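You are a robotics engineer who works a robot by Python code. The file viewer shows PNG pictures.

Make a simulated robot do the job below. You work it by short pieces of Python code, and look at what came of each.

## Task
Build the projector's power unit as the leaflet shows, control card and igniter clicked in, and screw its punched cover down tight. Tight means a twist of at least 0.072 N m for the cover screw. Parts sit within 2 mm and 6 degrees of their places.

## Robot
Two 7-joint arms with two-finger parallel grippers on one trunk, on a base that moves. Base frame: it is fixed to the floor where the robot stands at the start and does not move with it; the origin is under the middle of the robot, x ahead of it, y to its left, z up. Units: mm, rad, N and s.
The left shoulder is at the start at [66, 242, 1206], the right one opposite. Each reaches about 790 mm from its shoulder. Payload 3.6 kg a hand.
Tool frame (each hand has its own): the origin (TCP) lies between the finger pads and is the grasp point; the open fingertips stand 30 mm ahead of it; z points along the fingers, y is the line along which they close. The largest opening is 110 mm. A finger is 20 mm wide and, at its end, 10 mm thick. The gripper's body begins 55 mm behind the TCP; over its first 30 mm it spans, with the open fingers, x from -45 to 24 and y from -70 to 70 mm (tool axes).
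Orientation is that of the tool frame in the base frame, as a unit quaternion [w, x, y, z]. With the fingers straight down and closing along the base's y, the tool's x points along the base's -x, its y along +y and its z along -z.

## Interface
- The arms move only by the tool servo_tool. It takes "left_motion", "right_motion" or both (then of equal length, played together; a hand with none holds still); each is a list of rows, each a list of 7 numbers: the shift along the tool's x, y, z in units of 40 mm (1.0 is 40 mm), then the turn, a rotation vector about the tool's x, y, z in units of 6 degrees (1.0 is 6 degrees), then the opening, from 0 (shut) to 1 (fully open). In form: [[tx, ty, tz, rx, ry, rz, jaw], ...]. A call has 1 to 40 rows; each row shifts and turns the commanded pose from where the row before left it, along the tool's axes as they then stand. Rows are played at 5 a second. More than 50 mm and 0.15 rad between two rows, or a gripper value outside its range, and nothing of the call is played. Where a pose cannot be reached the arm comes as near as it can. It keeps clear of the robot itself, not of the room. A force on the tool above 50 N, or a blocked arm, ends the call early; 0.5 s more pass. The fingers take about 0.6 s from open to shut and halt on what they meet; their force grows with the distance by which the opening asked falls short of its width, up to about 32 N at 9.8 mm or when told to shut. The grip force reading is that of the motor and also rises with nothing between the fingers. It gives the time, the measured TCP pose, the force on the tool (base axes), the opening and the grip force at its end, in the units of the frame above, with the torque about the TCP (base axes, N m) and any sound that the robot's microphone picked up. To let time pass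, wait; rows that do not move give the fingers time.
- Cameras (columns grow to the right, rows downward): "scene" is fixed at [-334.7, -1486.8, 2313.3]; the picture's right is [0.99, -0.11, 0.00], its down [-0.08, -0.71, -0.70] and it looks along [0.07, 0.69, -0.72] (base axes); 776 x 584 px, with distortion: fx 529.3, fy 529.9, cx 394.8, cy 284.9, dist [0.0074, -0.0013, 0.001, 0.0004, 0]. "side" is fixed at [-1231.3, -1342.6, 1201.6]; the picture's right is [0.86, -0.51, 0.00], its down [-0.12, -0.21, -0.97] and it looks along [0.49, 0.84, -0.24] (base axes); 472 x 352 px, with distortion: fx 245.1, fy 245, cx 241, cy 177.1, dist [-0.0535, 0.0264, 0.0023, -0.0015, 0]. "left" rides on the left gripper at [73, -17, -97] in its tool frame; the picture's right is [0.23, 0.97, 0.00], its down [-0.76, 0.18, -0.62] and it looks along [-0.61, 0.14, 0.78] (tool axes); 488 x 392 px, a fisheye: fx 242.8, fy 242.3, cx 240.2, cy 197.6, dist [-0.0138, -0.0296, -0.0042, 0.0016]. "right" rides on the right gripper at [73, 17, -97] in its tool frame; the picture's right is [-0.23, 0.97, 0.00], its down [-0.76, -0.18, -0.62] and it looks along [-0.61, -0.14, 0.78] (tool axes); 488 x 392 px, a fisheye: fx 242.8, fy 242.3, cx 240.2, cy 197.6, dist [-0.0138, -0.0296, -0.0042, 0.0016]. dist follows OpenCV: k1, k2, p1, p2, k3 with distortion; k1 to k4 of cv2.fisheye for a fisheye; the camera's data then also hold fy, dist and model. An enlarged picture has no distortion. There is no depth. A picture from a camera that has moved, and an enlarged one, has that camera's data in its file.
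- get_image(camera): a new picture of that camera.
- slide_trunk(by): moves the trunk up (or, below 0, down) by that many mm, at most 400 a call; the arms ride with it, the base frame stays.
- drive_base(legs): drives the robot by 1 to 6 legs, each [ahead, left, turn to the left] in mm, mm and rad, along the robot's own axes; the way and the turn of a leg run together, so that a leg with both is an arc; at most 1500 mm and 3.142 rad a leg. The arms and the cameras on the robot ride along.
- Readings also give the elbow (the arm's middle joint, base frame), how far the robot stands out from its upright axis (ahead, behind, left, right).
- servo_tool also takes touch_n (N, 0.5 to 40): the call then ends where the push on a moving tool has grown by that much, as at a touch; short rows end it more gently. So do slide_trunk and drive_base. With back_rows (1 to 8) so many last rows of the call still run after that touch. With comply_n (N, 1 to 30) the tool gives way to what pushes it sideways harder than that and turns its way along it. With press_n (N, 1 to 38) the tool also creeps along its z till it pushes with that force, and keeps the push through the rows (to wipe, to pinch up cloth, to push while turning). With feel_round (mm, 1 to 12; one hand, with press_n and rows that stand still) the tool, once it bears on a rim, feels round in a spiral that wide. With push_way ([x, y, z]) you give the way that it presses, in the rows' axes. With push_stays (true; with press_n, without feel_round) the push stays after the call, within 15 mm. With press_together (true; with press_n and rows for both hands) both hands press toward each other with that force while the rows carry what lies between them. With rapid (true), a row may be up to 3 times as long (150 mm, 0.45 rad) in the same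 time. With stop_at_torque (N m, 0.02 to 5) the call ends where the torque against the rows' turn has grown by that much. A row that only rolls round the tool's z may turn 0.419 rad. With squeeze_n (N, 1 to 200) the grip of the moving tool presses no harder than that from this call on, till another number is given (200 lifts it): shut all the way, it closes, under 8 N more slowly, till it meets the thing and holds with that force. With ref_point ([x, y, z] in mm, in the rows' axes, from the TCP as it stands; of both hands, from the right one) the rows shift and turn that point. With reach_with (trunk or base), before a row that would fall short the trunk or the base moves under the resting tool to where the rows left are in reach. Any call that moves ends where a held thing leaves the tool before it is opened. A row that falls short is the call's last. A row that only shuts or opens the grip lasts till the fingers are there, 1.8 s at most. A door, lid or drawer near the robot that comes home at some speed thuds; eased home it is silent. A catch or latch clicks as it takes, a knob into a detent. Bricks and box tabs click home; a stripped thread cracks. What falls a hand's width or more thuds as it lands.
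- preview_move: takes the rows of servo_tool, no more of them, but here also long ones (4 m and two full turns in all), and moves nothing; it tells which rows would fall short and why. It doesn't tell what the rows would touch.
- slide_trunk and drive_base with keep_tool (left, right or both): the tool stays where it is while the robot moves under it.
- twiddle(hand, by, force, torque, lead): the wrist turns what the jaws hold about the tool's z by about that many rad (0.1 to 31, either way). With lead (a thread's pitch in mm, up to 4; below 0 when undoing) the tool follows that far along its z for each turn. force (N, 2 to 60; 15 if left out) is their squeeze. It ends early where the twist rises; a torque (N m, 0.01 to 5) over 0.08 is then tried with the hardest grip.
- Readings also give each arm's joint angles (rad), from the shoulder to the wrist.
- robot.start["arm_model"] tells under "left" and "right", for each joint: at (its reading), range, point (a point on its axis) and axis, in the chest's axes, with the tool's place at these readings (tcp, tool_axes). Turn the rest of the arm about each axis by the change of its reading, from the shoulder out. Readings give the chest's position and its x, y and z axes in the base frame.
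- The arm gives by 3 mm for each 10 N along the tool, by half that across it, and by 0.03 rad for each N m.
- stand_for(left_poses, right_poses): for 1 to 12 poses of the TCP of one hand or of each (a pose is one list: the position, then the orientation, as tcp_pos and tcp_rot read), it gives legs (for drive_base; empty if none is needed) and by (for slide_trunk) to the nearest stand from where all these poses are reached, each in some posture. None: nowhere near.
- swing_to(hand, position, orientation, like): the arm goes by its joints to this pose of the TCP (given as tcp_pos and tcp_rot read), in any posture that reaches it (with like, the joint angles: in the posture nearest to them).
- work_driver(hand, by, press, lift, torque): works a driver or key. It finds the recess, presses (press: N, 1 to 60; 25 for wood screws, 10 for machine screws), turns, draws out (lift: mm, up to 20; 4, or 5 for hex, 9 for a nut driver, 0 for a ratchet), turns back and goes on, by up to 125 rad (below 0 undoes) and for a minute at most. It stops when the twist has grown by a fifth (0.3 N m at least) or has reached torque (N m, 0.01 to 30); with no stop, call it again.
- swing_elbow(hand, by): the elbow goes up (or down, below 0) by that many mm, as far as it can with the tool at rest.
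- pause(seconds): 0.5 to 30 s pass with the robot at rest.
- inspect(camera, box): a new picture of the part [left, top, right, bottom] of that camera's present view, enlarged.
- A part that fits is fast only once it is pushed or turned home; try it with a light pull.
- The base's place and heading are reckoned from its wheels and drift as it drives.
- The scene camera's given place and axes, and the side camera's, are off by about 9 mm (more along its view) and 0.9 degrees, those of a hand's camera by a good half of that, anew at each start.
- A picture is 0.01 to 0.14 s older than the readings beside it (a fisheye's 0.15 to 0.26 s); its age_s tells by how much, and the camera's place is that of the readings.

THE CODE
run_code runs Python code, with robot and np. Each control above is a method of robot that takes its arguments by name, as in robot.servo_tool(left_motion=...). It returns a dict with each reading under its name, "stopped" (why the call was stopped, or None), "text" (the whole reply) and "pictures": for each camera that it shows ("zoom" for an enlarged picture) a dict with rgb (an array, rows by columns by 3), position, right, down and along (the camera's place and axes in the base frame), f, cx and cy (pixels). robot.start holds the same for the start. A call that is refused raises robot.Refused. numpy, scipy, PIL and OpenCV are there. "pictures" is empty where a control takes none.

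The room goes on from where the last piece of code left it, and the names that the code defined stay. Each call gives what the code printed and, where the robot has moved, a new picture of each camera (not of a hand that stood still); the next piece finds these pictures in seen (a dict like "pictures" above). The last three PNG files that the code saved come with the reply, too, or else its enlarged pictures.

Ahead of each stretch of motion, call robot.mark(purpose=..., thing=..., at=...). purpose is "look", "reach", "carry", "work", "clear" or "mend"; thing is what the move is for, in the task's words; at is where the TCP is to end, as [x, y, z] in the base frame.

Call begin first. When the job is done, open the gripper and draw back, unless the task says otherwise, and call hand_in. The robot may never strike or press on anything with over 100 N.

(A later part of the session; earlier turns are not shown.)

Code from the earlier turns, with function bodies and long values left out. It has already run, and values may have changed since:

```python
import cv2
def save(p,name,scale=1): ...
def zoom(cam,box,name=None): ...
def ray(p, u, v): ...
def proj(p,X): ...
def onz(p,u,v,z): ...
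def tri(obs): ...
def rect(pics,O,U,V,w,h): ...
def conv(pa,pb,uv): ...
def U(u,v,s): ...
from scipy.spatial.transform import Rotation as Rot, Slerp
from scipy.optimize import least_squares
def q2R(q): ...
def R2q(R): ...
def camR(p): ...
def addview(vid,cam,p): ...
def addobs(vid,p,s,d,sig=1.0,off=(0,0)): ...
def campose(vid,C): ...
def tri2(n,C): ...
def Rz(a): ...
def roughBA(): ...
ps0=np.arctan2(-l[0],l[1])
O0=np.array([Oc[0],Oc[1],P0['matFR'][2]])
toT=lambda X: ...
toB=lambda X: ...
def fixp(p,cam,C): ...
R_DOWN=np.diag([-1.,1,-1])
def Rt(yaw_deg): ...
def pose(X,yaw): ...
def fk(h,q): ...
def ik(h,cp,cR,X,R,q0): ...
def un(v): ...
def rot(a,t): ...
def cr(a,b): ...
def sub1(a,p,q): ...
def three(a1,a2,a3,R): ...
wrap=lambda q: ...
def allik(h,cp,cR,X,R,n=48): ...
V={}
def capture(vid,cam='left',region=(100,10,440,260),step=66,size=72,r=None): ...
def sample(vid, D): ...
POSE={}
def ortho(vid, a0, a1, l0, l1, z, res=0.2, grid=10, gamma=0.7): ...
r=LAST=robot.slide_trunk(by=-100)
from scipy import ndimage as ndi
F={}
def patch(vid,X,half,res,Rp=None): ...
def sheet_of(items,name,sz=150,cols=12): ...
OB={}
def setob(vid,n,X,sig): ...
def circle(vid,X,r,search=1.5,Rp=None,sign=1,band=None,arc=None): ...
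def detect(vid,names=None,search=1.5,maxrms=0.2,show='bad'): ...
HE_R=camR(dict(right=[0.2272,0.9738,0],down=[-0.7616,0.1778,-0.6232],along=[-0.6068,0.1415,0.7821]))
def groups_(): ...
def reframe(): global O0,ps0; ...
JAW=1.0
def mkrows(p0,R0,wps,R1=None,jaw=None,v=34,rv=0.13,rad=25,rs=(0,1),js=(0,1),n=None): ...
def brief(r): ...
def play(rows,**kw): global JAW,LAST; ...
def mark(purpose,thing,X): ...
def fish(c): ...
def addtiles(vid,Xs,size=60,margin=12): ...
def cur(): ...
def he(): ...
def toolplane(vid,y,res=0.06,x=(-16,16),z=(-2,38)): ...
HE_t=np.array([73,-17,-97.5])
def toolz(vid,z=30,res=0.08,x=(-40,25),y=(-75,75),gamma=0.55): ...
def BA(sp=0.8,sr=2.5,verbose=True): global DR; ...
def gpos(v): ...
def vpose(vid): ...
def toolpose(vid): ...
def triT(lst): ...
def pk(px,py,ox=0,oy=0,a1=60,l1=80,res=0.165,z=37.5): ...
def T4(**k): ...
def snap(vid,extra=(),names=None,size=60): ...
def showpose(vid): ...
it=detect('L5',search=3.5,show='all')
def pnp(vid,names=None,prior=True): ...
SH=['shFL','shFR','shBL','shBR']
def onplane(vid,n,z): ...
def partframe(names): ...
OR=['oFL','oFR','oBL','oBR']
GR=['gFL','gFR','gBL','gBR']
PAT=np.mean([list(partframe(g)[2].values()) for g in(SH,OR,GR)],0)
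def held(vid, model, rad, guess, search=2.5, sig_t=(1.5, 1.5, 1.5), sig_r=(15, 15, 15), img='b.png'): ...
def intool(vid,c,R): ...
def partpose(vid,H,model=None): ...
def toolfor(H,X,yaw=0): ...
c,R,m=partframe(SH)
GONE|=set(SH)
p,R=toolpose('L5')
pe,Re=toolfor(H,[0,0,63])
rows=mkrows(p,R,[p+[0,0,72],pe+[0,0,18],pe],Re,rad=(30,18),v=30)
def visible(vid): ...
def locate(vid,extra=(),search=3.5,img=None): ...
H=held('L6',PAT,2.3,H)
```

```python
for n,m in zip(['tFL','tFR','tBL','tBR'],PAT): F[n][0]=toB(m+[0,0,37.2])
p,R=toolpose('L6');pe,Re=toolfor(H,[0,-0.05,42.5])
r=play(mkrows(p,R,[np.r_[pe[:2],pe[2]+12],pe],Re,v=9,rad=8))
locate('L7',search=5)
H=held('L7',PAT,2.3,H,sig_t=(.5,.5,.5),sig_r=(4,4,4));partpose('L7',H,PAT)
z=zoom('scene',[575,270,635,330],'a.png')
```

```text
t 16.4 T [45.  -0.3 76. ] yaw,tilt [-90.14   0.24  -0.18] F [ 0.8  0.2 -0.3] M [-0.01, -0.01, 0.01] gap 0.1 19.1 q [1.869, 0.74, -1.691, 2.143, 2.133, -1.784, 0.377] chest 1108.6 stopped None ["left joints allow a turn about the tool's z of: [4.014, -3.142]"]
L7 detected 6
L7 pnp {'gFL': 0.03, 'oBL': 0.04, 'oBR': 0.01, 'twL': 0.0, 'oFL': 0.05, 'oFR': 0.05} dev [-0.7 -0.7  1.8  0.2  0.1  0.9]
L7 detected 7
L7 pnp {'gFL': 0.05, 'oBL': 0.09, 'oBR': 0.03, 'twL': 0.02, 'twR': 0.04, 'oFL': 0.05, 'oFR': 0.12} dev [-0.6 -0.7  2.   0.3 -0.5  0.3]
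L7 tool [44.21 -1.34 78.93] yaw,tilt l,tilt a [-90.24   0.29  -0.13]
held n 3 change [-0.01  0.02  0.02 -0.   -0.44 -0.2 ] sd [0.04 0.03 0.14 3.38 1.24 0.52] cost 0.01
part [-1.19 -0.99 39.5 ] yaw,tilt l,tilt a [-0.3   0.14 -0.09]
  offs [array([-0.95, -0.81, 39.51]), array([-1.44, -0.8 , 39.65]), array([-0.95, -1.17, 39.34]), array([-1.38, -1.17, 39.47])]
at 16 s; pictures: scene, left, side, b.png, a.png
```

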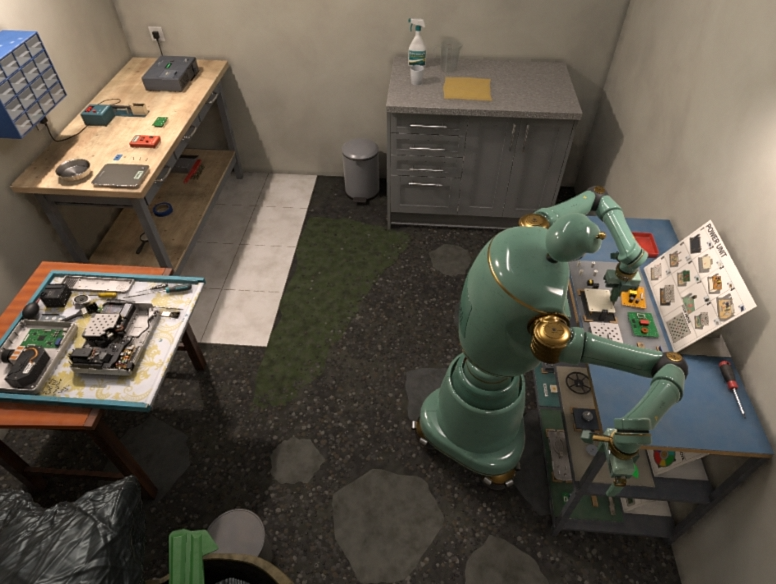

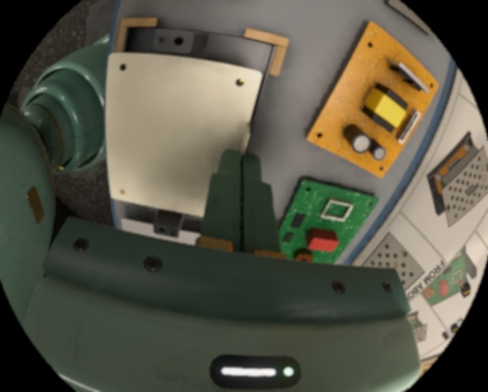

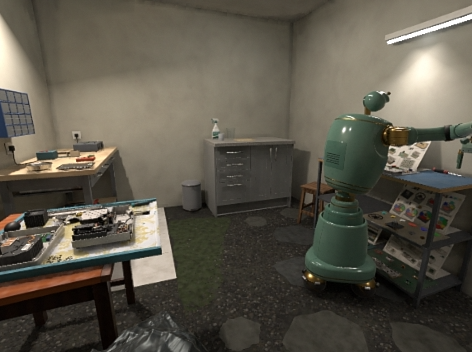

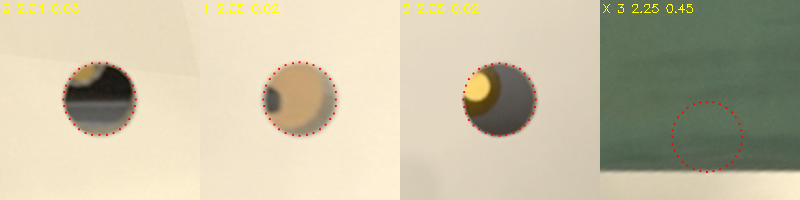

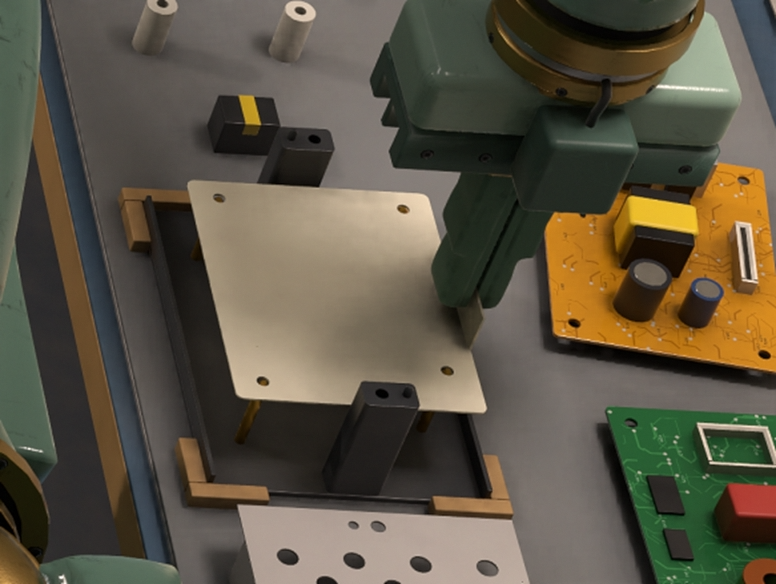

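```python
p,R=toolpose('L7');pe,Re=toolfor(H,[0,-0.05,39.0])
r=play(mkrows(p,R,[pe],Re,n=2))
locate('L8',search=5)
H=held('L8',PAT,2.3,H,sig_t=(.5,.5,.5),sig_r=(4,4,4));partpose('L8',H,PAT)
```

```text
t 16.9 T [45.7  0.5 75.4] yaw,tilt [-89.63   0.28  -0.21] F [ 0.5  0.2 -0.9] M [0.02, 0.02, -0.01] gap 0.1 19.3 q [1.869, 0.744, -1.693, 2.142, 2.133, -1.782, 0.382] chest 1108.6 stopped None ["left joints allow a turn about the tool's z of: [4.014, -3.142]"]
L8 detected 6
L8 pnp {'gFL': 0.05, 'oBL': 0.03, 'oBR': 0.01, 'twL': 0.01, 'oFL': 0.04, 'oFR': 0.05} dev [-1.  -0.8  0.9  0.  -0.8  2.3]
L8 detected 7
L8 pnp {'gFL': 0.09, 'oBL': 0.02, 'oBR': 0.02, 'twL': 0.02, 'twR': 0.02, 'oFL': 0.04, 'oFR': 0.09} dev [-0.9 -0.8  1.   0.1 -1.2  2. ]
L8 tool [44.68 -1.17 77.4 ] yaw,tilt l,tilt a [-90.03   0.23  -0.19]
held n 3 change [ 0.01  0.01 -0.02 -0.47 -0.09 -0.09] sd [0.05 0.03 0.15 3.42 1.3  0.52] cost 0.04
part [-0.68 -1.02 37.95] yaw,tilt l,tilt a [-0.08  0.06 -0.15]
  offs [array([-0.62, -0.97, 37.87]), array([-0.75, -0.97, 38.11]), array([-0.62, -1.07, 37.8 ]), array([-0.73, -1.07, 38.01])]
at 17 s; pictures: scene, side, b.png
```

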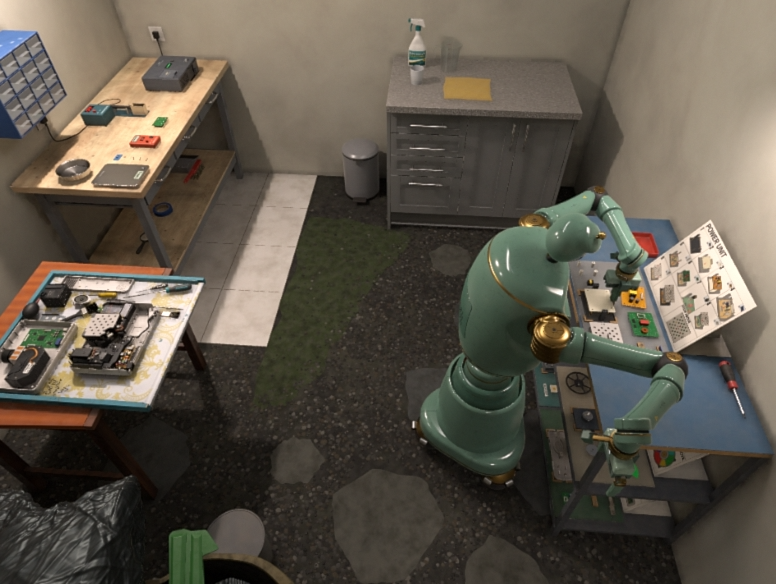

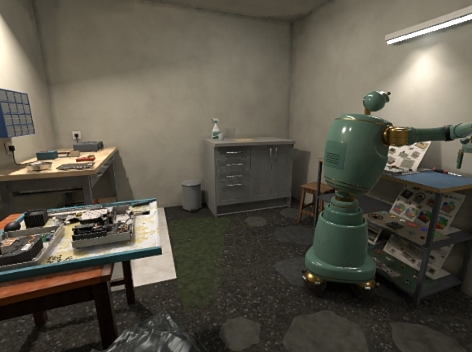

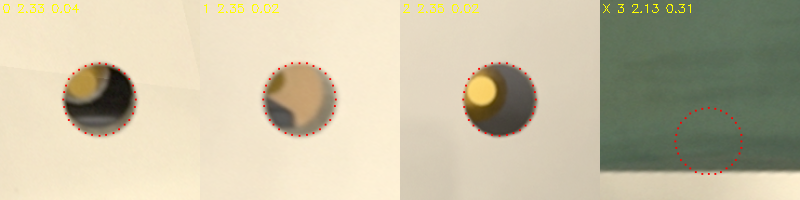

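```python
def steps(R,ds,jaw=None):
    return [[float(x) for x in np.r_[R.T@Rz(ps0)@np.array(d,float)/40,0,0,0,JAW if jaw is None else jaw]] for d in ds]
p,R=toolpose('L8')
r=play(steps(R,[[0.3,0.6,-0.8],[0.1,0.1,-1.4],[0,0,-2.5]]+[[0,0,-5]]*5+[[0,0,-2.5],[0,0,-1.3]]),touch_n=5)
locate('L9',search=5)
H=held('L9',PAT,2.3,H,sig_t=(.5,.5,.5),sig_r=(4,4,4));partpose('L9',H,PAT)
z=zoom('scene',[575,275,635,335],'a.png')
```

```text
t 19.4 T [45.7  1.  41.9] yaw,tilt [-89.68   0.37  -0.11] F [-0.8 -1.4  1.3] M [0.09, -0.02, 0.03] gap 0.1 18.9 q [1.784, 0.742, -1.712, 2.129, 2.021, -1.74, 0.361] chest 1108.7 stopped None ["left joints allow a turn about the tool's z of: [3.84, -2.793]"]
L9 detected 6
L9 pnp {'gFL': 0.09, 'oBL': 0.04, 'oBR': 0.07, 'twL': 0.05, 'oFL': 0.05, 'oFR': 0.02} dev [ 0.  -0.4  0.7 -0.   0.5  0.6]
L9 detected 6
L9 pnp {'gFL': 0.09, 'oBL': 0.04, 'oBR': 0.07, 'twL': 0.05, 'oFL': 0.05, 'oFR': 0.02} dev [ 0.  -0.4  0.7 -0.   0.5  0.6]
L9 tool [45.66  0.12 43.55] yaw,tilt l,tilt a [-89.71   0.23  -0.08]
held n 0 change [0. 0. 0. 0. 0. 0.] sd [0.5 0.5 0.5 4.  4.  4. ] cost 0.0
part [0.3 0.1 4.1] yaw,tilt l,tilt a [ 0.24  0.06 -0.04]
  offs [array([ 0.1 , -0.04,  4.1 ]), array([ 0.49, -0.04,  4.16]), array([0.1 , 0.25, 4.04]), array([0.45, 0.25, 4.09])]
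at 19 s; pictures: scene, left, side, b.png, a.png
```

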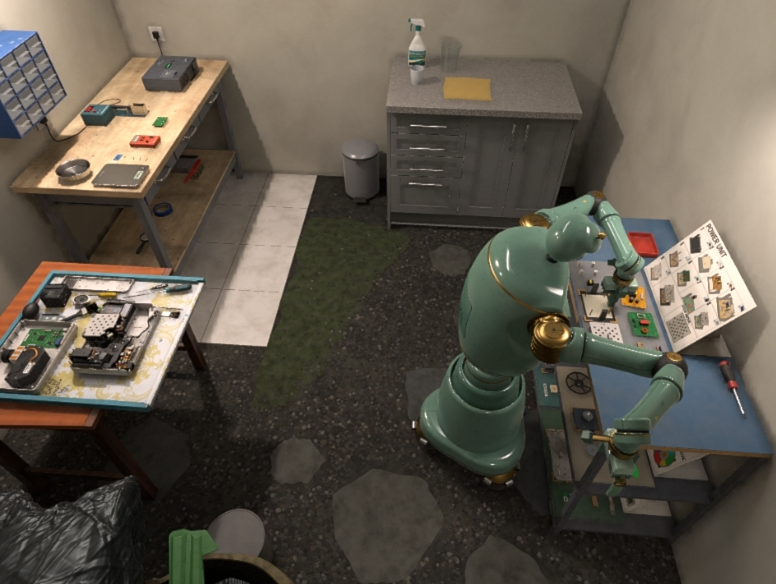

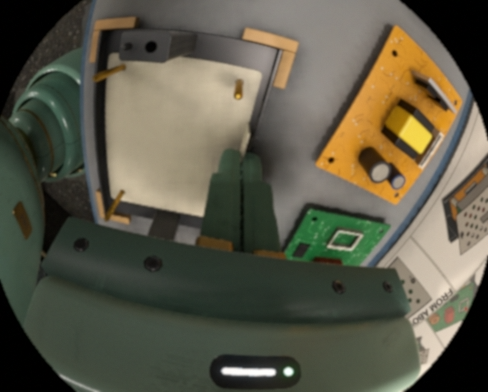

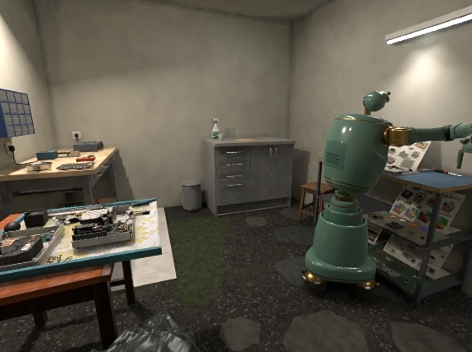

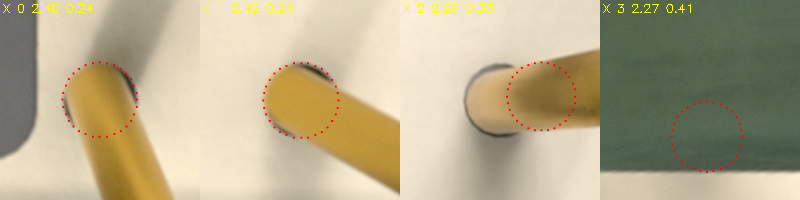

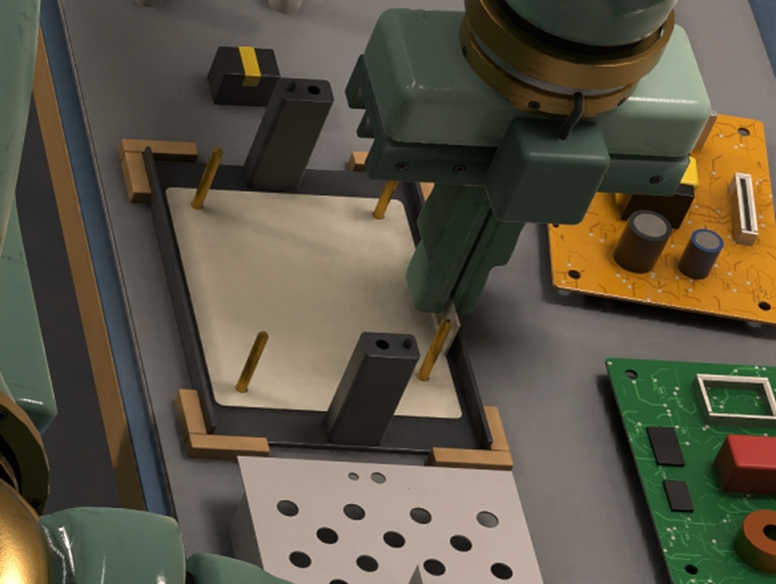

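```python
def orthoF(vid,fr,a0,a1,l0,l1,z,res=0.1,grid=10,gamma=0.6,marks=()):
    c,Rf=fr;A,Lq=np.meshgrid(np.arange(a1,a0,-res),np.arange(l1,l0,-res),indexing='ij')
    o,R=vpose(vid);im=sample(vid,(np.stack([A,Lq,np.full_like(A,z)],-1)@Rf.T+c-o)@R)
    im=(255*(im/255).clip(0,1)**gamma).astype(np.uint8)
    for a in np.arange(np.ceil(a0/grid)*grid,a1,grid):
        y=int(round((a1-a)/res));cv2.line(im,(0,y),(8,y),(0,255,255),1);cv2.putText(im,'%d'%a,(10,y+4),0,0.4,(0,255,255),1)
    for l in np.arange(np.ceil(l0/grid)*grid,l1,grid):
        x=int(round((l1-l)/res));cv2.line(im,(x,0),(x,8),(0,255,255),1);cv2.putText(im,'%d'%l,(x-10,20),0,0.4,(0,255,255),1)
    of=Rf.T@(o-c)
    for poly in marks:
        Q=[]
        for X in poly:
            d=np.array(X,float)-of;Y=of+d*(z-of[2])/d[2];Q.append([(l1-Y[1])/res*16,(a1-Y[0])/res*16])
        cv2.polylines(im,[np.round(Q).astype(np.int32)],False,(255,0,255),1,cv2.LINE_AA,4)
    return im
def triF(fr,lst):
    A=np.zeros((3,3));b=np.zeros(3);Rr=[]
    for vid,X in lst:
        f_=fr[vid] if isinstance(fr,dict) else fr
        o=f_[1].T@(vpose(vid)[0]-f_[0]);d=un(np.array(X,float)-o);M=np.eye(3)-np.outer(d,d);A+=M;b+=M@o;Rr.append((o,M))
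    X=np.linalg.solve(A,b);return X.round(2),round(float(max(np.linalg.norm(M@(X-o)) for o,M in Rr)),2)
fo=partframe(OR)[:2]
addtiles('L9',[fo[0]+fo[1]@np.array(x) for x in([0,0,18],[-28,0,6],[0,-30,10],[0,25,15],[-28,-15,6],[-28,15,6],[14,0,10])],size=56,margin=15)
save(np.vstack([np.hstack([orthoF(v,fo,-42,28,-48,48,19) for v in vv]) for vv in(('L1','L3'),('L9','S0'))]),'a.png')
```

```text
at 19 s; pictures: a.png
```

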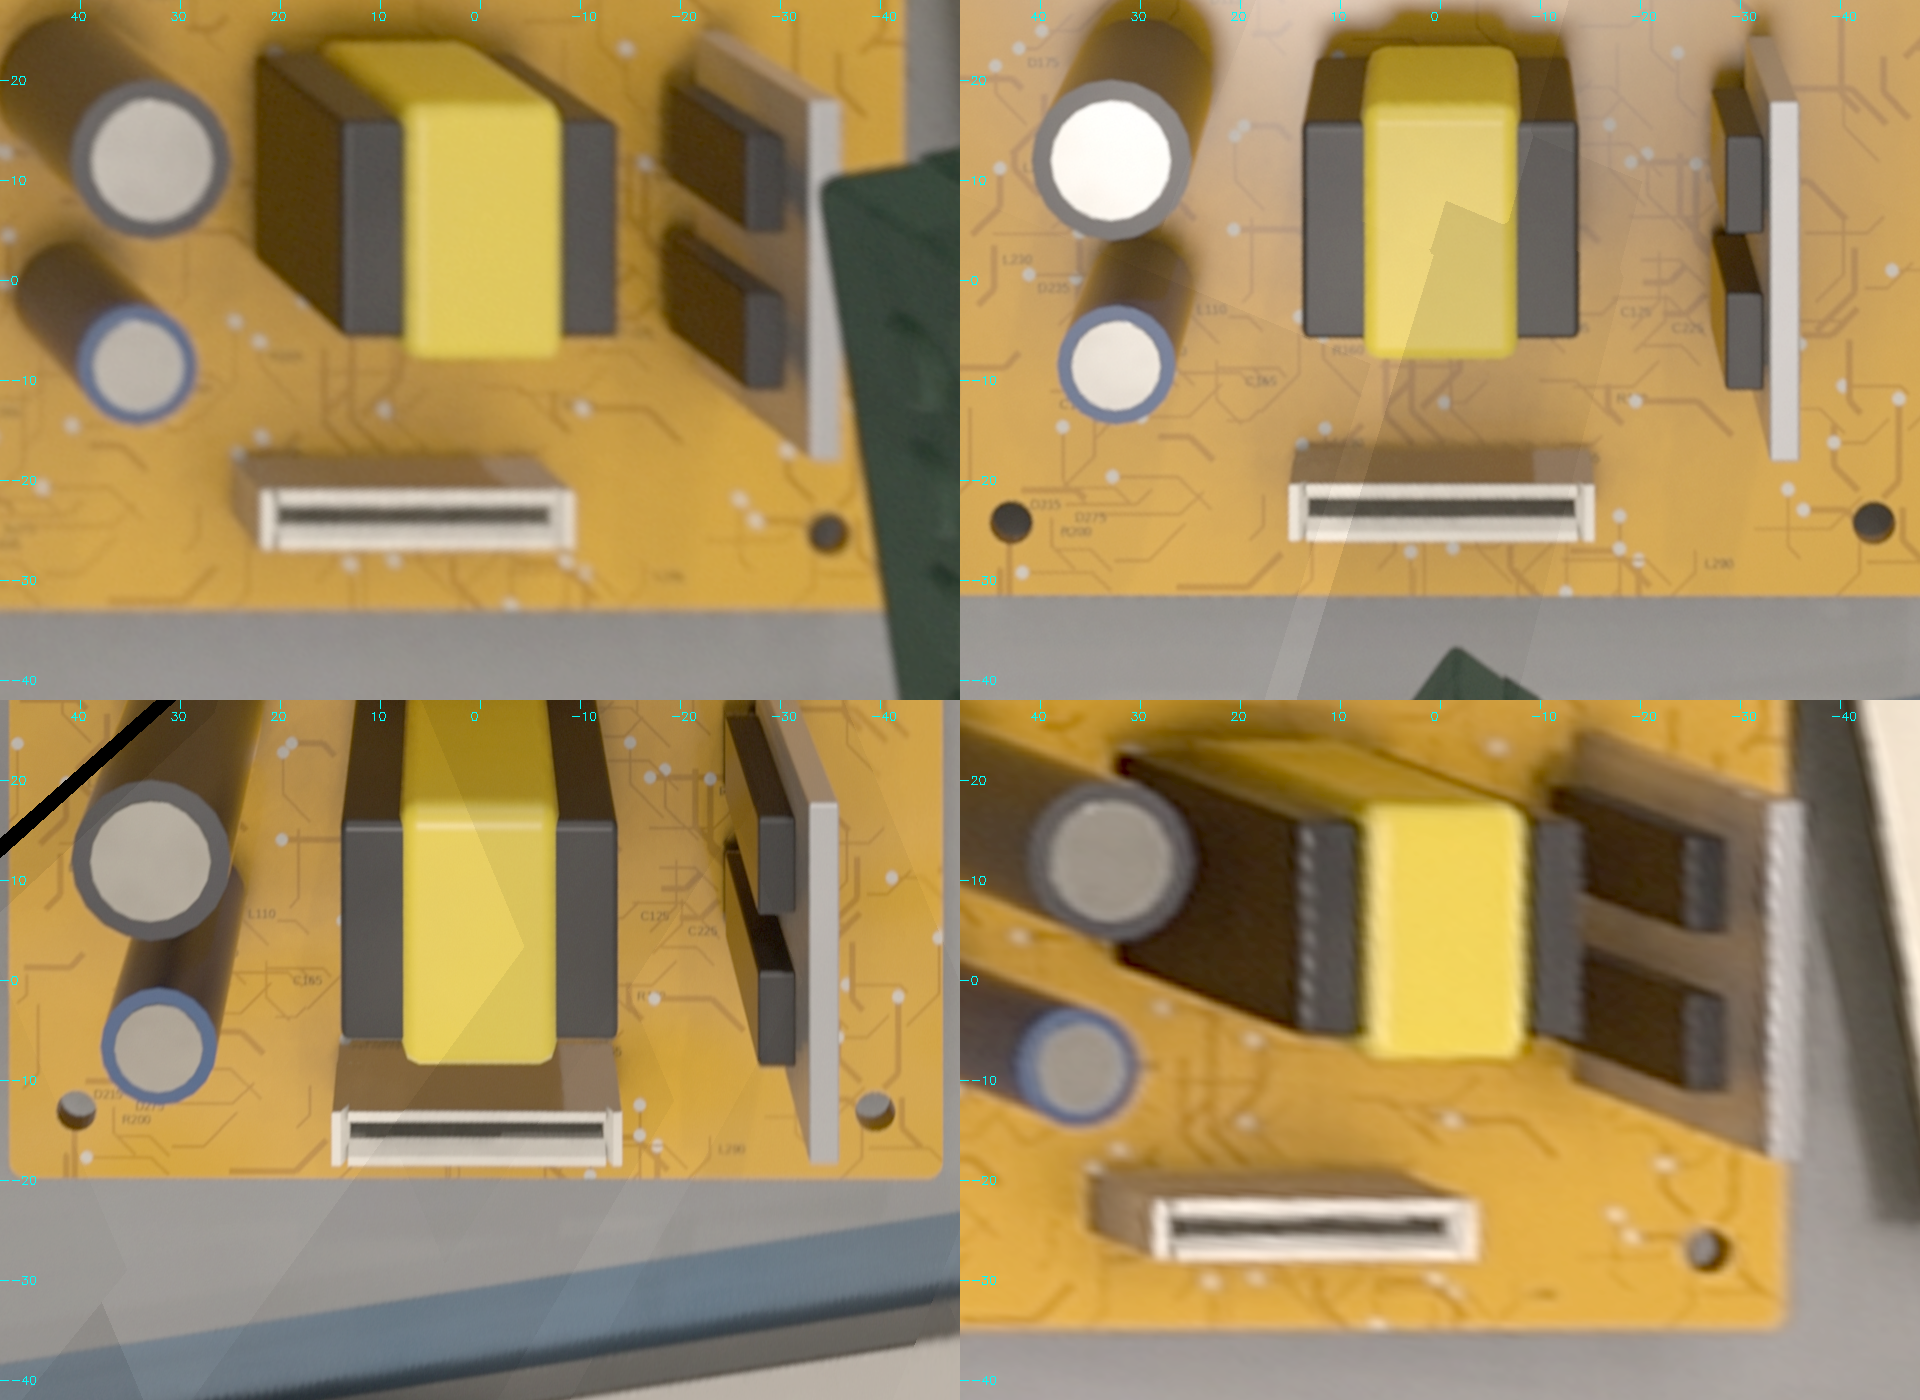

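```python
offs={'L1':(0,0),'L3':(960,0),'L9':(0,700),'S0':(960,700)}
def T4(**k): return triF(fo,[(v,pk(*p,*offs[v],a1=28,l1=48,res=0.1,z=19)) for v,p in k.items()])
print(T4(L1=(259,551),L3=(1289,542),L9=(332,1166),S0=(1150,1262)))
print(T4(L1=(576,551),L3=(1595,542),L9=(622,1166),S0=(1478,1262)))
print(T4(L1=(259,488),L3=(1289,484),L9=(332,1111),S0=(1150,1199)))
print(T4(L1=(576,488),L3=(1595,484),L9=(622,1111),S0=(1478,1199)))
print('cap',T4(L1=(151,160),L3=(1111,160),L9=(150,861),S0=(1113,860)),'cap2',T4(L1=(137,364),L3=(1116,365),L9=(158,1046),S0=(1077,1066)))
```

```text
(array([-33.4 ,  16.14,   6.51]), 0.13)
(array([-33.05, -16.19,   7.08]), 0.14)
(array([-27.05,  16.15,   6.61]), 0.21)
(array([-26.69, -16.15,   7.22]), 0.18)
cap (array([12.07, 32.92, 19.18]), 0.05) cap2 (array([-9.93, 32.96, 15.86]), 0.12)
at 19 s; pictures: none, as the robot has not moved
```

```python
p,R=toolpose('L9')
mark('clear','insulating sheet',p+[0,0,40])
r=play([[0,0,0,0,0,0,14/110]])
gp_=fo[0]+fo[1]@np.array([5,0,35.0]);Rg=Rt(-90+170.9-180)
mark('reach','orange board',gp_)
rows=mkrows(p,R,[p+[0,0,55],gp_+[0,0,54],gp_+[0,0,22]],Rg,jaw=38/110,rad=(25,15),v=26,js=(0.2,0.7),rs=(0.15,0.8))
r=play(rows)
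locate('L10',[gp_-[0,0,16]],search=5)
save(orthoF('L10',fo,-50,50,-60,60,19,0.12),'a.png');print(toT(gp_))
```

```text
t 20.2 T [46.   1.1 41.4] yaw,tilt [-89.68   0.08  -0.06] F [ 0.2 -1.   0. ] M [0.0, 0.0, -0.01] gap 14.1 0.0 q [1.784, 0.742, -1.712, 2.131, 2.016, -1.742, 0.365] chest 1108.6 stopped None ["left joints allow a turn about the tool's z of: [3.84, -2.793]"]
t 22.5 T [137.7  58.   64.9] yaw,tilt [-99.15  -0.38   0.1 ] F [0.8 1.4 0.3] M [-0.01, 0.0, 0.0] gap 38.3 0.0 q [1.773, 0.782, -1.607, 1.796, 2.114, -1.838, -0.138] chest 1108.6 stopped None ["left joints allow a turn about the tool's z of: [3.316, -3.491]"]
L10 detected 4
L10 pnp {'gFL': 0.01, 'oBR': 0.06, 'spBR': 0.02, 'oFR': 0.01} dev [-0.5  0.2  4.9 -0.  -0.6  0.1]
L10 detected 6
L10 pnp {'gFL': 0.12, 'oBR': 0.13, 'twL': 0.21, 'spFR': 0.07, 'spBR': 0.06, 'oFR': 0.03} dev [-0.4  0.1  4.8  0.2 -1.2 -0.3]
L10 tool [137.01  57.95  70.97] yaw,tilt l,tilt a [-99.22  -0.19   0.13]
[138.58   58.33   44.714]
at 23 s; pictures: scene, left, side, a.png
```

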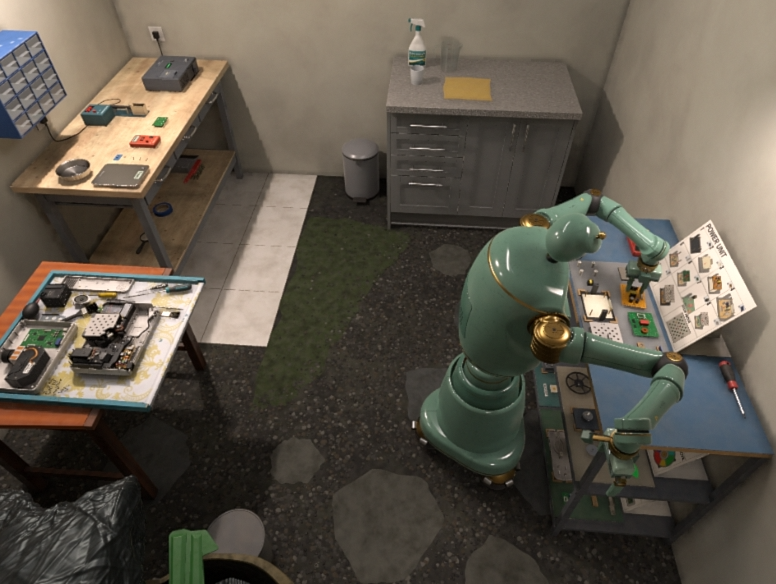

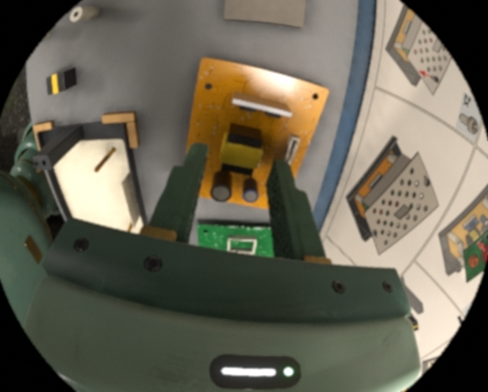

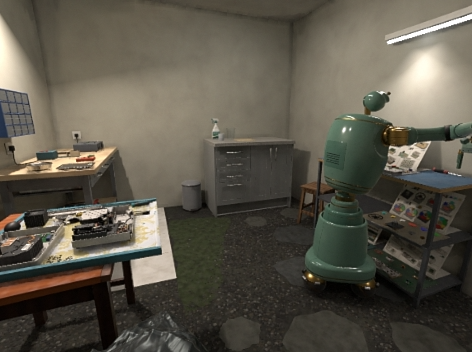

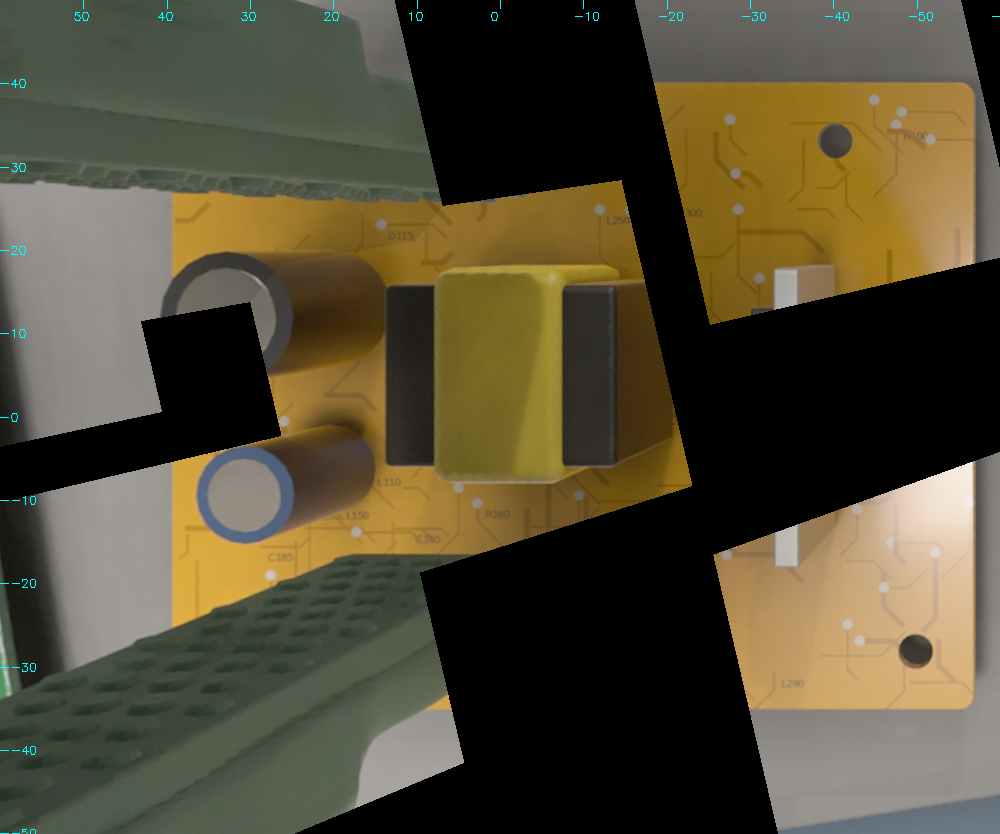

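```python
p,R=toolpose('L10')
rows=mkrows(p,R,[gp_+[0,0,3.0]],Rg,v=10)+[[0,0,0,0,0,0,0.0]]
r=play(rows,squeeze_n=22)
locate('L11',[gp_-[0,0,16]],search=5)
def dotmap(im):
    s=im[...,2]/(im[...,1]+8);return ndi.gaussian_filter(s,4)-ndi.gaussian_filter(s,14)
def finddots(vid,fr,thr):
    A,B=np.meshgrid(np.arange(-42,42,0.1),np.arange(-54,54,0.1),indexing='ij');o,R=vpose(vid)
    im=sample(vid,(np.stack([A,B,0*A],-1)@fr[1].T+fr[0]-o)@R);d=dotmap(im)
    k=(d==ndi.maximum_filter(d,21))&(d>thr);return np.stack([A[k],B[k],0*A[k]],1)
def dot(vid,X,Rp,search=1.2):
    im,g=patch(vid,X,round(search+2.5,1),0.1,Rp)
    if (im.sum(-1)==0).any(): return None
    d=dotmap(im);gg=np.hypot(*np.meshgrid(g,g));d[gg>search]=-9;i,j=np.unravel_index(d.argmax(),d.shape)
    s=ndi.gaussian_filter(im[...,2]/(im[...,1]+8),0.8);A,B=np.meshgrid(g,g,indexing='ij');c=np.array([g[i],g[j]])
    for it in range(3):
        rr=np.hypot(A-c[0],B-c[1]);ring=s[(rr>1.25)&(rr<1.7)];bg=np.median(ring);pkv=s[rr<0.4].mean()
        if pkv-bg<0.12 or np.percentile(np.abs(ring-bg),93)>0.35*(pkv-bg): return None
        w=np.clip((s-bg)/(pkv-bg)-0.35,0,0.4)*(rr<1.3);c=np.array([(A*w).sum(),(B*w).sum()])/w.sum()
    area=w.sum()/0.4*0.01
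    if not 1.2<area<2.8: return None
    return X+c[0]*Rp[:,0]+c[1]*Rp[:,1]
def dotmodel(fr,vids):
    out=[]
    for m in np.vstack([finddots(v,fr,0.08) for v in vids[:2]]):
        if any(np.linalg.norm(m-q)<1.5 for q in out): continue
        Xs=[dot(v,fr[0]+fr[1]@m,fr[1],0.5) for v in vids];Xs=np.array([fr[1].T@(X-fr[0]) for X in Xs if X is not None])
        if len(Xs)>=2 and np.abs(Xs-np.median(Xs,0)).max()<0.25: out.append(np.median(Xs,0))
    return np.array(out)
fg=partframe(GR)[:2]
DO=dotmodel(fo,['L3','L9','L6','L7','L8','L10']);DG=dotmodel(fg,['L2','L3','L6','L7','L8','L1'])
print(len(DO),len(DG))
cx=lambda D:[[m+[1,1,0],m-[1,1,0],m,m+[1,-1,0],m-[1,-1,0]] for m in D]
save(np.hstack([orthoF('L3',fo,-45,45,-57,57,0,0.12,marks=cx(DO)),orthoF('L2',fg,-45,45,-57,57,0,0.12,marks=cx(DG))]),'a.png')
```

```text
t 25.0 T [138.9  59.2  42.4] yaw,tilt [-98.72  -0.23   0.05] F [ 2.2 -0.4  1.6] M [-0.03, -0.06, -0.01] gap 25.4 19.7 q [1.721, 0.777, -1.609, 1.778, 2.053, -1.798, -0.157] chest 1108.6 stopped None ["left joints allow a turn about the tool's z of: [3.316, -3.491]"]
L11 detected 3
L11 pnp {'oBR': 0.15, 'twL': 0.03, 'oFR': 0.02} dev [-0.5 -0.7  0.5  0.8  1.5 -0.6]
L11 detected 3
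L11 pnp {'oBR': 0.15, 'twL': 0.04, 'oFR': 0.02} dev [-0.5 -0.7  0.5  0.8  1.4 -0.6]
L11 tool [138.58  58.53  43.05] yaw,tilt l,tilt a [-98.48  -0.35   0.2 ]
36 42
at 25 s; pictures: scene, left, side, a.png
```

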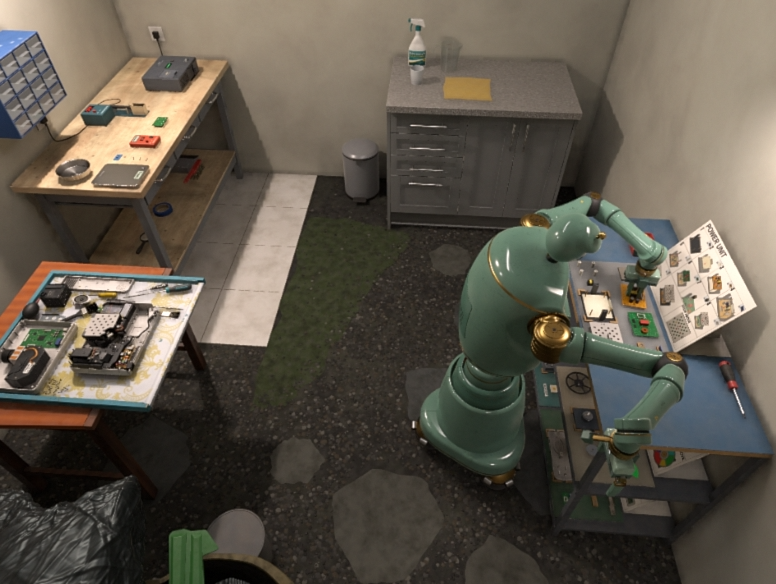

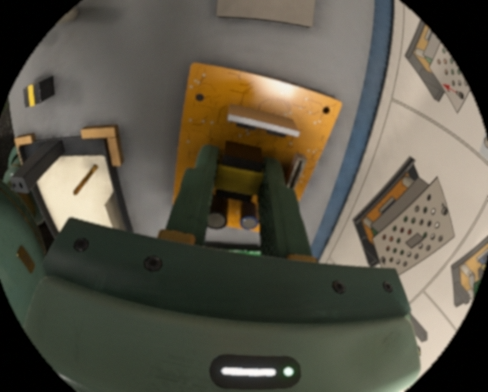

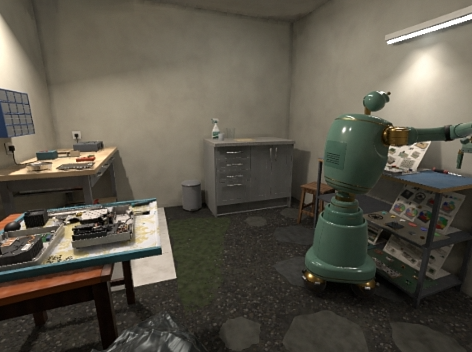

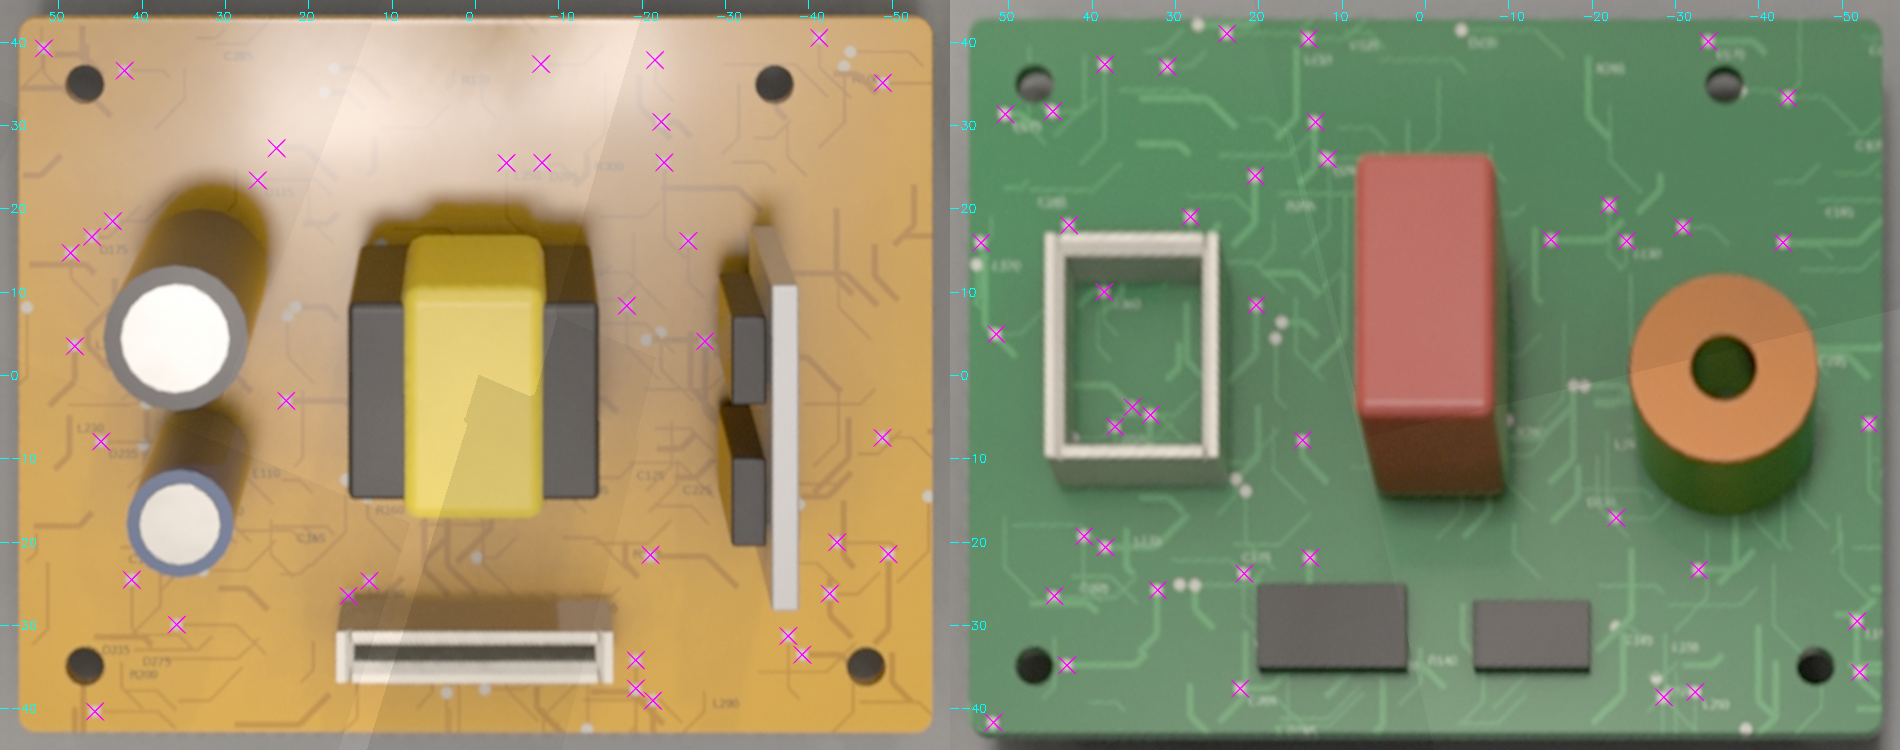

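```python
def mkrows(p0,R0,wps,R1=None,jaw=None,v=34,rv=0.14,rad=25,rs=(0,1),js=(0,1),n=None):
    pts=[np.array(p0,float)]+[np.array(w,float) for w in wps]
    dense=[pts[0]]
    for i in range(1,len(pts)-1):
        a,b,c=pts[i-1],pts[i],pts[i+1];rr=rad[i-1] if np.ndim(rad) else rad
        ra=min(rr,np.linalg.norm(b-a)*(0.95 if i==1 else 0.5));rc=min(rr,np.linalg.norm(c-b)*(0.95 if i==len(pts)-2 else 0.5))
        s,e=b+un(a-b)*ra,b+un(c-b)*rc
        dense+=[(1-t)**2*s+2*t*(1-t)*b+t*t*e for t in np.linspace(0,1,12)]
    dense=np.array(dense+[pts[-1]]);sl=np.r_[0,np.cumsum(np.linalg.norm(np.diff(dense,axis=0),axis=1)+1e-9)]
    R1=R0 if R1 is None else R1;w=Rot.from_matrix(R0.T@R1).as_rotvec() if np.ndim(R1)==2 else R0.T@np.array(R1);jaw=JAW if jaw is None else jaw
    uu=np.linspace(0,1,801);tt=np.clip((uu-rs[0])/(rs[1]-rs[0]),0,1);dens=np.minimum(1,np.minimum(tt,1-tt)/0.12) if tuple(rs)!=(0,1) else np.ones(801)
    FR=np.r_[0,np.cumsum(dens[1:])];FR/=FR[-1]
    tau=np.r_[0,np.cumsum(((sl[-1]/800/v)**3+(np.diff(FR)*np.linalg.norm(w)/rv)**3)**(1/3))]
    for N in ([n] if n else range(2,41)):
        vel=np.minimum(1,np.minimum(np.arange(N)+0.8,np.arange(N)[::-1]+0.6)/2.5)
        if vel.max()/vel.sum()*tau[-1]<=1: break
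    u=np.interp(np.r_[0,np.cumsum(vel)/vel.sum()]*tau[-1],tau,uu)
    P=np.stack([np.interp(u*sl[-1],sl,dense[:,k]) for k in range(3)],1)
    fr=np.interp(u,uu,FR);fj=np.clip((u-js[0])/(js[1]-js[0]),0,1)
    Rs=[R0@Rot.from_rotvec(w*f).as_matrix() for f in fr];rows=[]
    for i in range(N):
        rows.append([float(x) for x in np.r_[Rs[i].T@(P[i+1]-P[i])/40,Rot.from_matrix(Rs[i].T@Rs[i+1]).as_rotvec()/np.radians(6),np.clip(JAW+(jaw-JAW)*fj[i+1],0,1)]])
    return rows
def held(vid,model,rad,guess,search=2.5,sig_t=(1.5,1.5,1.5),sig_r=(15,15,15),img='b.png',dots=()):
    pt,Rt_=toolpose(vid);o,Rc=vpose(vid);t0,R0=guess;oc=Rt_.T@(o-pt);x=np.zeros(6)
    def g(x): return t0+x[:3],Rot.from_rotvec(x[3:]/1000).as_matrix()@R0
    addtiles(vid,[pt+Rt_@(t0+R0@m) for m in list(model)+list(dots)])
    for rep in range(2):
        ob=[];items=[];t1,R1=g(x)
        for i,m in enumerate(model):
            rr=rad[i] if np.ndim(rad) else rad
            c=circle(vid,pt+Rt_@(t1+R1@m),rr,search if rep==0 else 1.0,Rt_@R1)
            if c is None: continue
            ok=c['rms']<0.12 and abs(c['r']-rr)<0.3 and c['con']>3
            items.append(('%s%d %.2f %.2f'%('' if ok else 'X ',i,c['r'],c['rms']),c['vis']))
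            if ok: ob.append((m,un(Rt_.T@(c['X']-o)),0.04+0.5*c['rms']))
        nh=len(ob)
        for m in dots:
            X=dot(vid,pt+Rt_@(t1+R1@m),Rt_@R1,1.5 if rep==0 else 0.7)
            if X is not None: ob.append((m,un(Rt_.T@(X-o)),0.07))
        def f(x):
            t,R=g(x);r=[]
            for m,d,s in ob: e=t+R@m-oc;r+=list((e-d*np.linalg.norm(e))/s)
            return np.r_[r,x[:3]/sig_t,x[3:]/sig_r]
        s=least_squares(f,x);s=least_squares(f,s.x,loss='soft_l1',f_scale=1.5);x=s.x
    print('held holes',nh,'dots',len(ob)-nh,'change',s.x.round(2),'sd',np.sqrt(np.diag(np.linalg.inv(s.jac.T@s.jac))).round(2),'cost',round(s.cost,2))
    if img and items: sheet_of(items,img,160,11)
    return g(s.x)
for i,m in enumerate(DG): F['dg%d'%i]=[fg[0]+fg[1]@m,0.75]
def detect(vid,names=None,search=1.5,maxrms=0.2,show='bad'):
    items=[];k=0
    for n in (names or [n for n in F if n not in GONE]):
        if F[n][1] is None: continue
        OB.pop((vid,n),None)
        if n[0]=='d':
            if search>2.6: continue
            X=dot(vid,F[n][0],Rz(ps0),search)
            if X is not None: setob(vid,n,X,0.08);k+=1
            continue
        c=circle(vid,F[n][0],F[n][1],search)
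        if c is None: continue
        ok=c['rms']<maxrms*c['band'] and abs(c['r']-F[n][1])<0.35 and c['con']>4
        if ok: setob(vid,n,c['X'],0.04*c['band']+0.6*c['rms']);k+=1
        if show=='all' or (not ok and c['con']>2): items.append(('%s%s %s %.2f %.2f'%('' if ok else 'X ',vid,n,c['r'],c['rms']),c['vis']))
    return items
def pnp(vid,names=None,quiet=False):
    ks=[k for k in OB if k[0]==vid and (names is None or k[1] in names)]
    POSE.pop(vid,None);o0,R0=vpose(vid);o0=o0+[-0.5,-0.4,2];lever=-HE_R.T@HE_t
    if not ks: POSE[vid]=(o0,R0);print(vid,'NO FEATURES');return
    X=np.array([F[k[1]][0] for k in ks]);D=np.array([OB[k][0] for k in ks]);sg=np.array([OB[k][1] for k in ks])+0.03
    def g(x): return o0+x[:3],R0@Rot.from_rotvec(x[3:]/1000).as_matrix()
    def f(x):
        o,R=g(x);e=(X-o)@R;e=e-D*np.linalg.norm(e,axis=1,keepdims=True)
        return np.r_[(e/sg[:,None]).ravel(),(o+R@lever-o0-R0@lever)/[1.2,1.2,2.5],x[3:]/3]
    s=least_squares(f,np.zeros(6));s=least_squares(f,s.x,loss='cauchy',f_scale=2);POSE[vid]=g(s.x)
    if not quiet:
        e=np.linalg.norm(s.fun[:-6].reshape(-1,3),axis=1)*sg
        tip=lambda x:g(x)[0]+g(x)[1]@(HE_R.T@(np.array([0,0,35])-HE_t));J=np.array([tip(s.x+d)-tip(s.x) for d in np.eye(6)]).T
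        print(vid,{k[1]:round(float(q),2) for k,q in zip(ks,e) if k[1][0]!='d' and not k[1][1].isdigit()},'n',len(ks),'med',np.median(e).round(2),'max',e.max().round(2),'dev',(s.fun[-6:]*[1.2,1.2,2.5,3,3,3]+[-0.5,-0.4,2,0,0,0]).round(1),'tip sd',np.sqrt(np.diag(J@np.linalg.inv(s.jac.T@s.jac)@J.T)).round(2))
def locate(vid,extra=(),search=5,img=None):
    snap(vid,extra,names=['twL']);ns=visible(vid);addtiles(vid,[F[n][0] for n in ns])
    detect(vid,ns,search=search);pnp(vid,quiet=True);detect(vid,ns,search=1.5);pnp(vid,quiet=True);it=detect(vid,ns,search=0.8,show='all');pnp(vid)
    if img: sheet_of(it,img,150,10)
    return showpose(vid)
H=held('L11',PAT,2.3,intool('L11',*fo),img=None,dots=DO);print(H)
GONE|=set(OR)
p,R=toolpose('L11');pe,Re=toolfor(H,[0,0,63])
rows=mkrows(p,R,[p+[0,0,72],pe+[0,0,22],pe],Re,rad=(25,10),v=30,rs=(0.17,0.88))
print(len(rows),np.sum(rows,0),robot.preview_move(left_motion=rows)['text'])
```

```text
held holes 2 dots 16 change [-0.15  0.26  0.21 -4.3  -0.78 -5.04] sd [0.03 0.03 0.12 3.03 3.44 1.02] cost 4.85
(array([-0.545,  5.103, 33.568]), array([[ 0.006, -1.   ,  0.005],
       [-1.   , -0.006,  0.001],
       [-0.001, -0.005, -1.   ]]))
26 [-1.763  1.69  -1.347 -0.13  -0.097 28.532  0.   ] every row is in reach
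at 25 s; pictures: scene, side, 264_zoom.png, 265_zoom.png, 266_zoom.png
```

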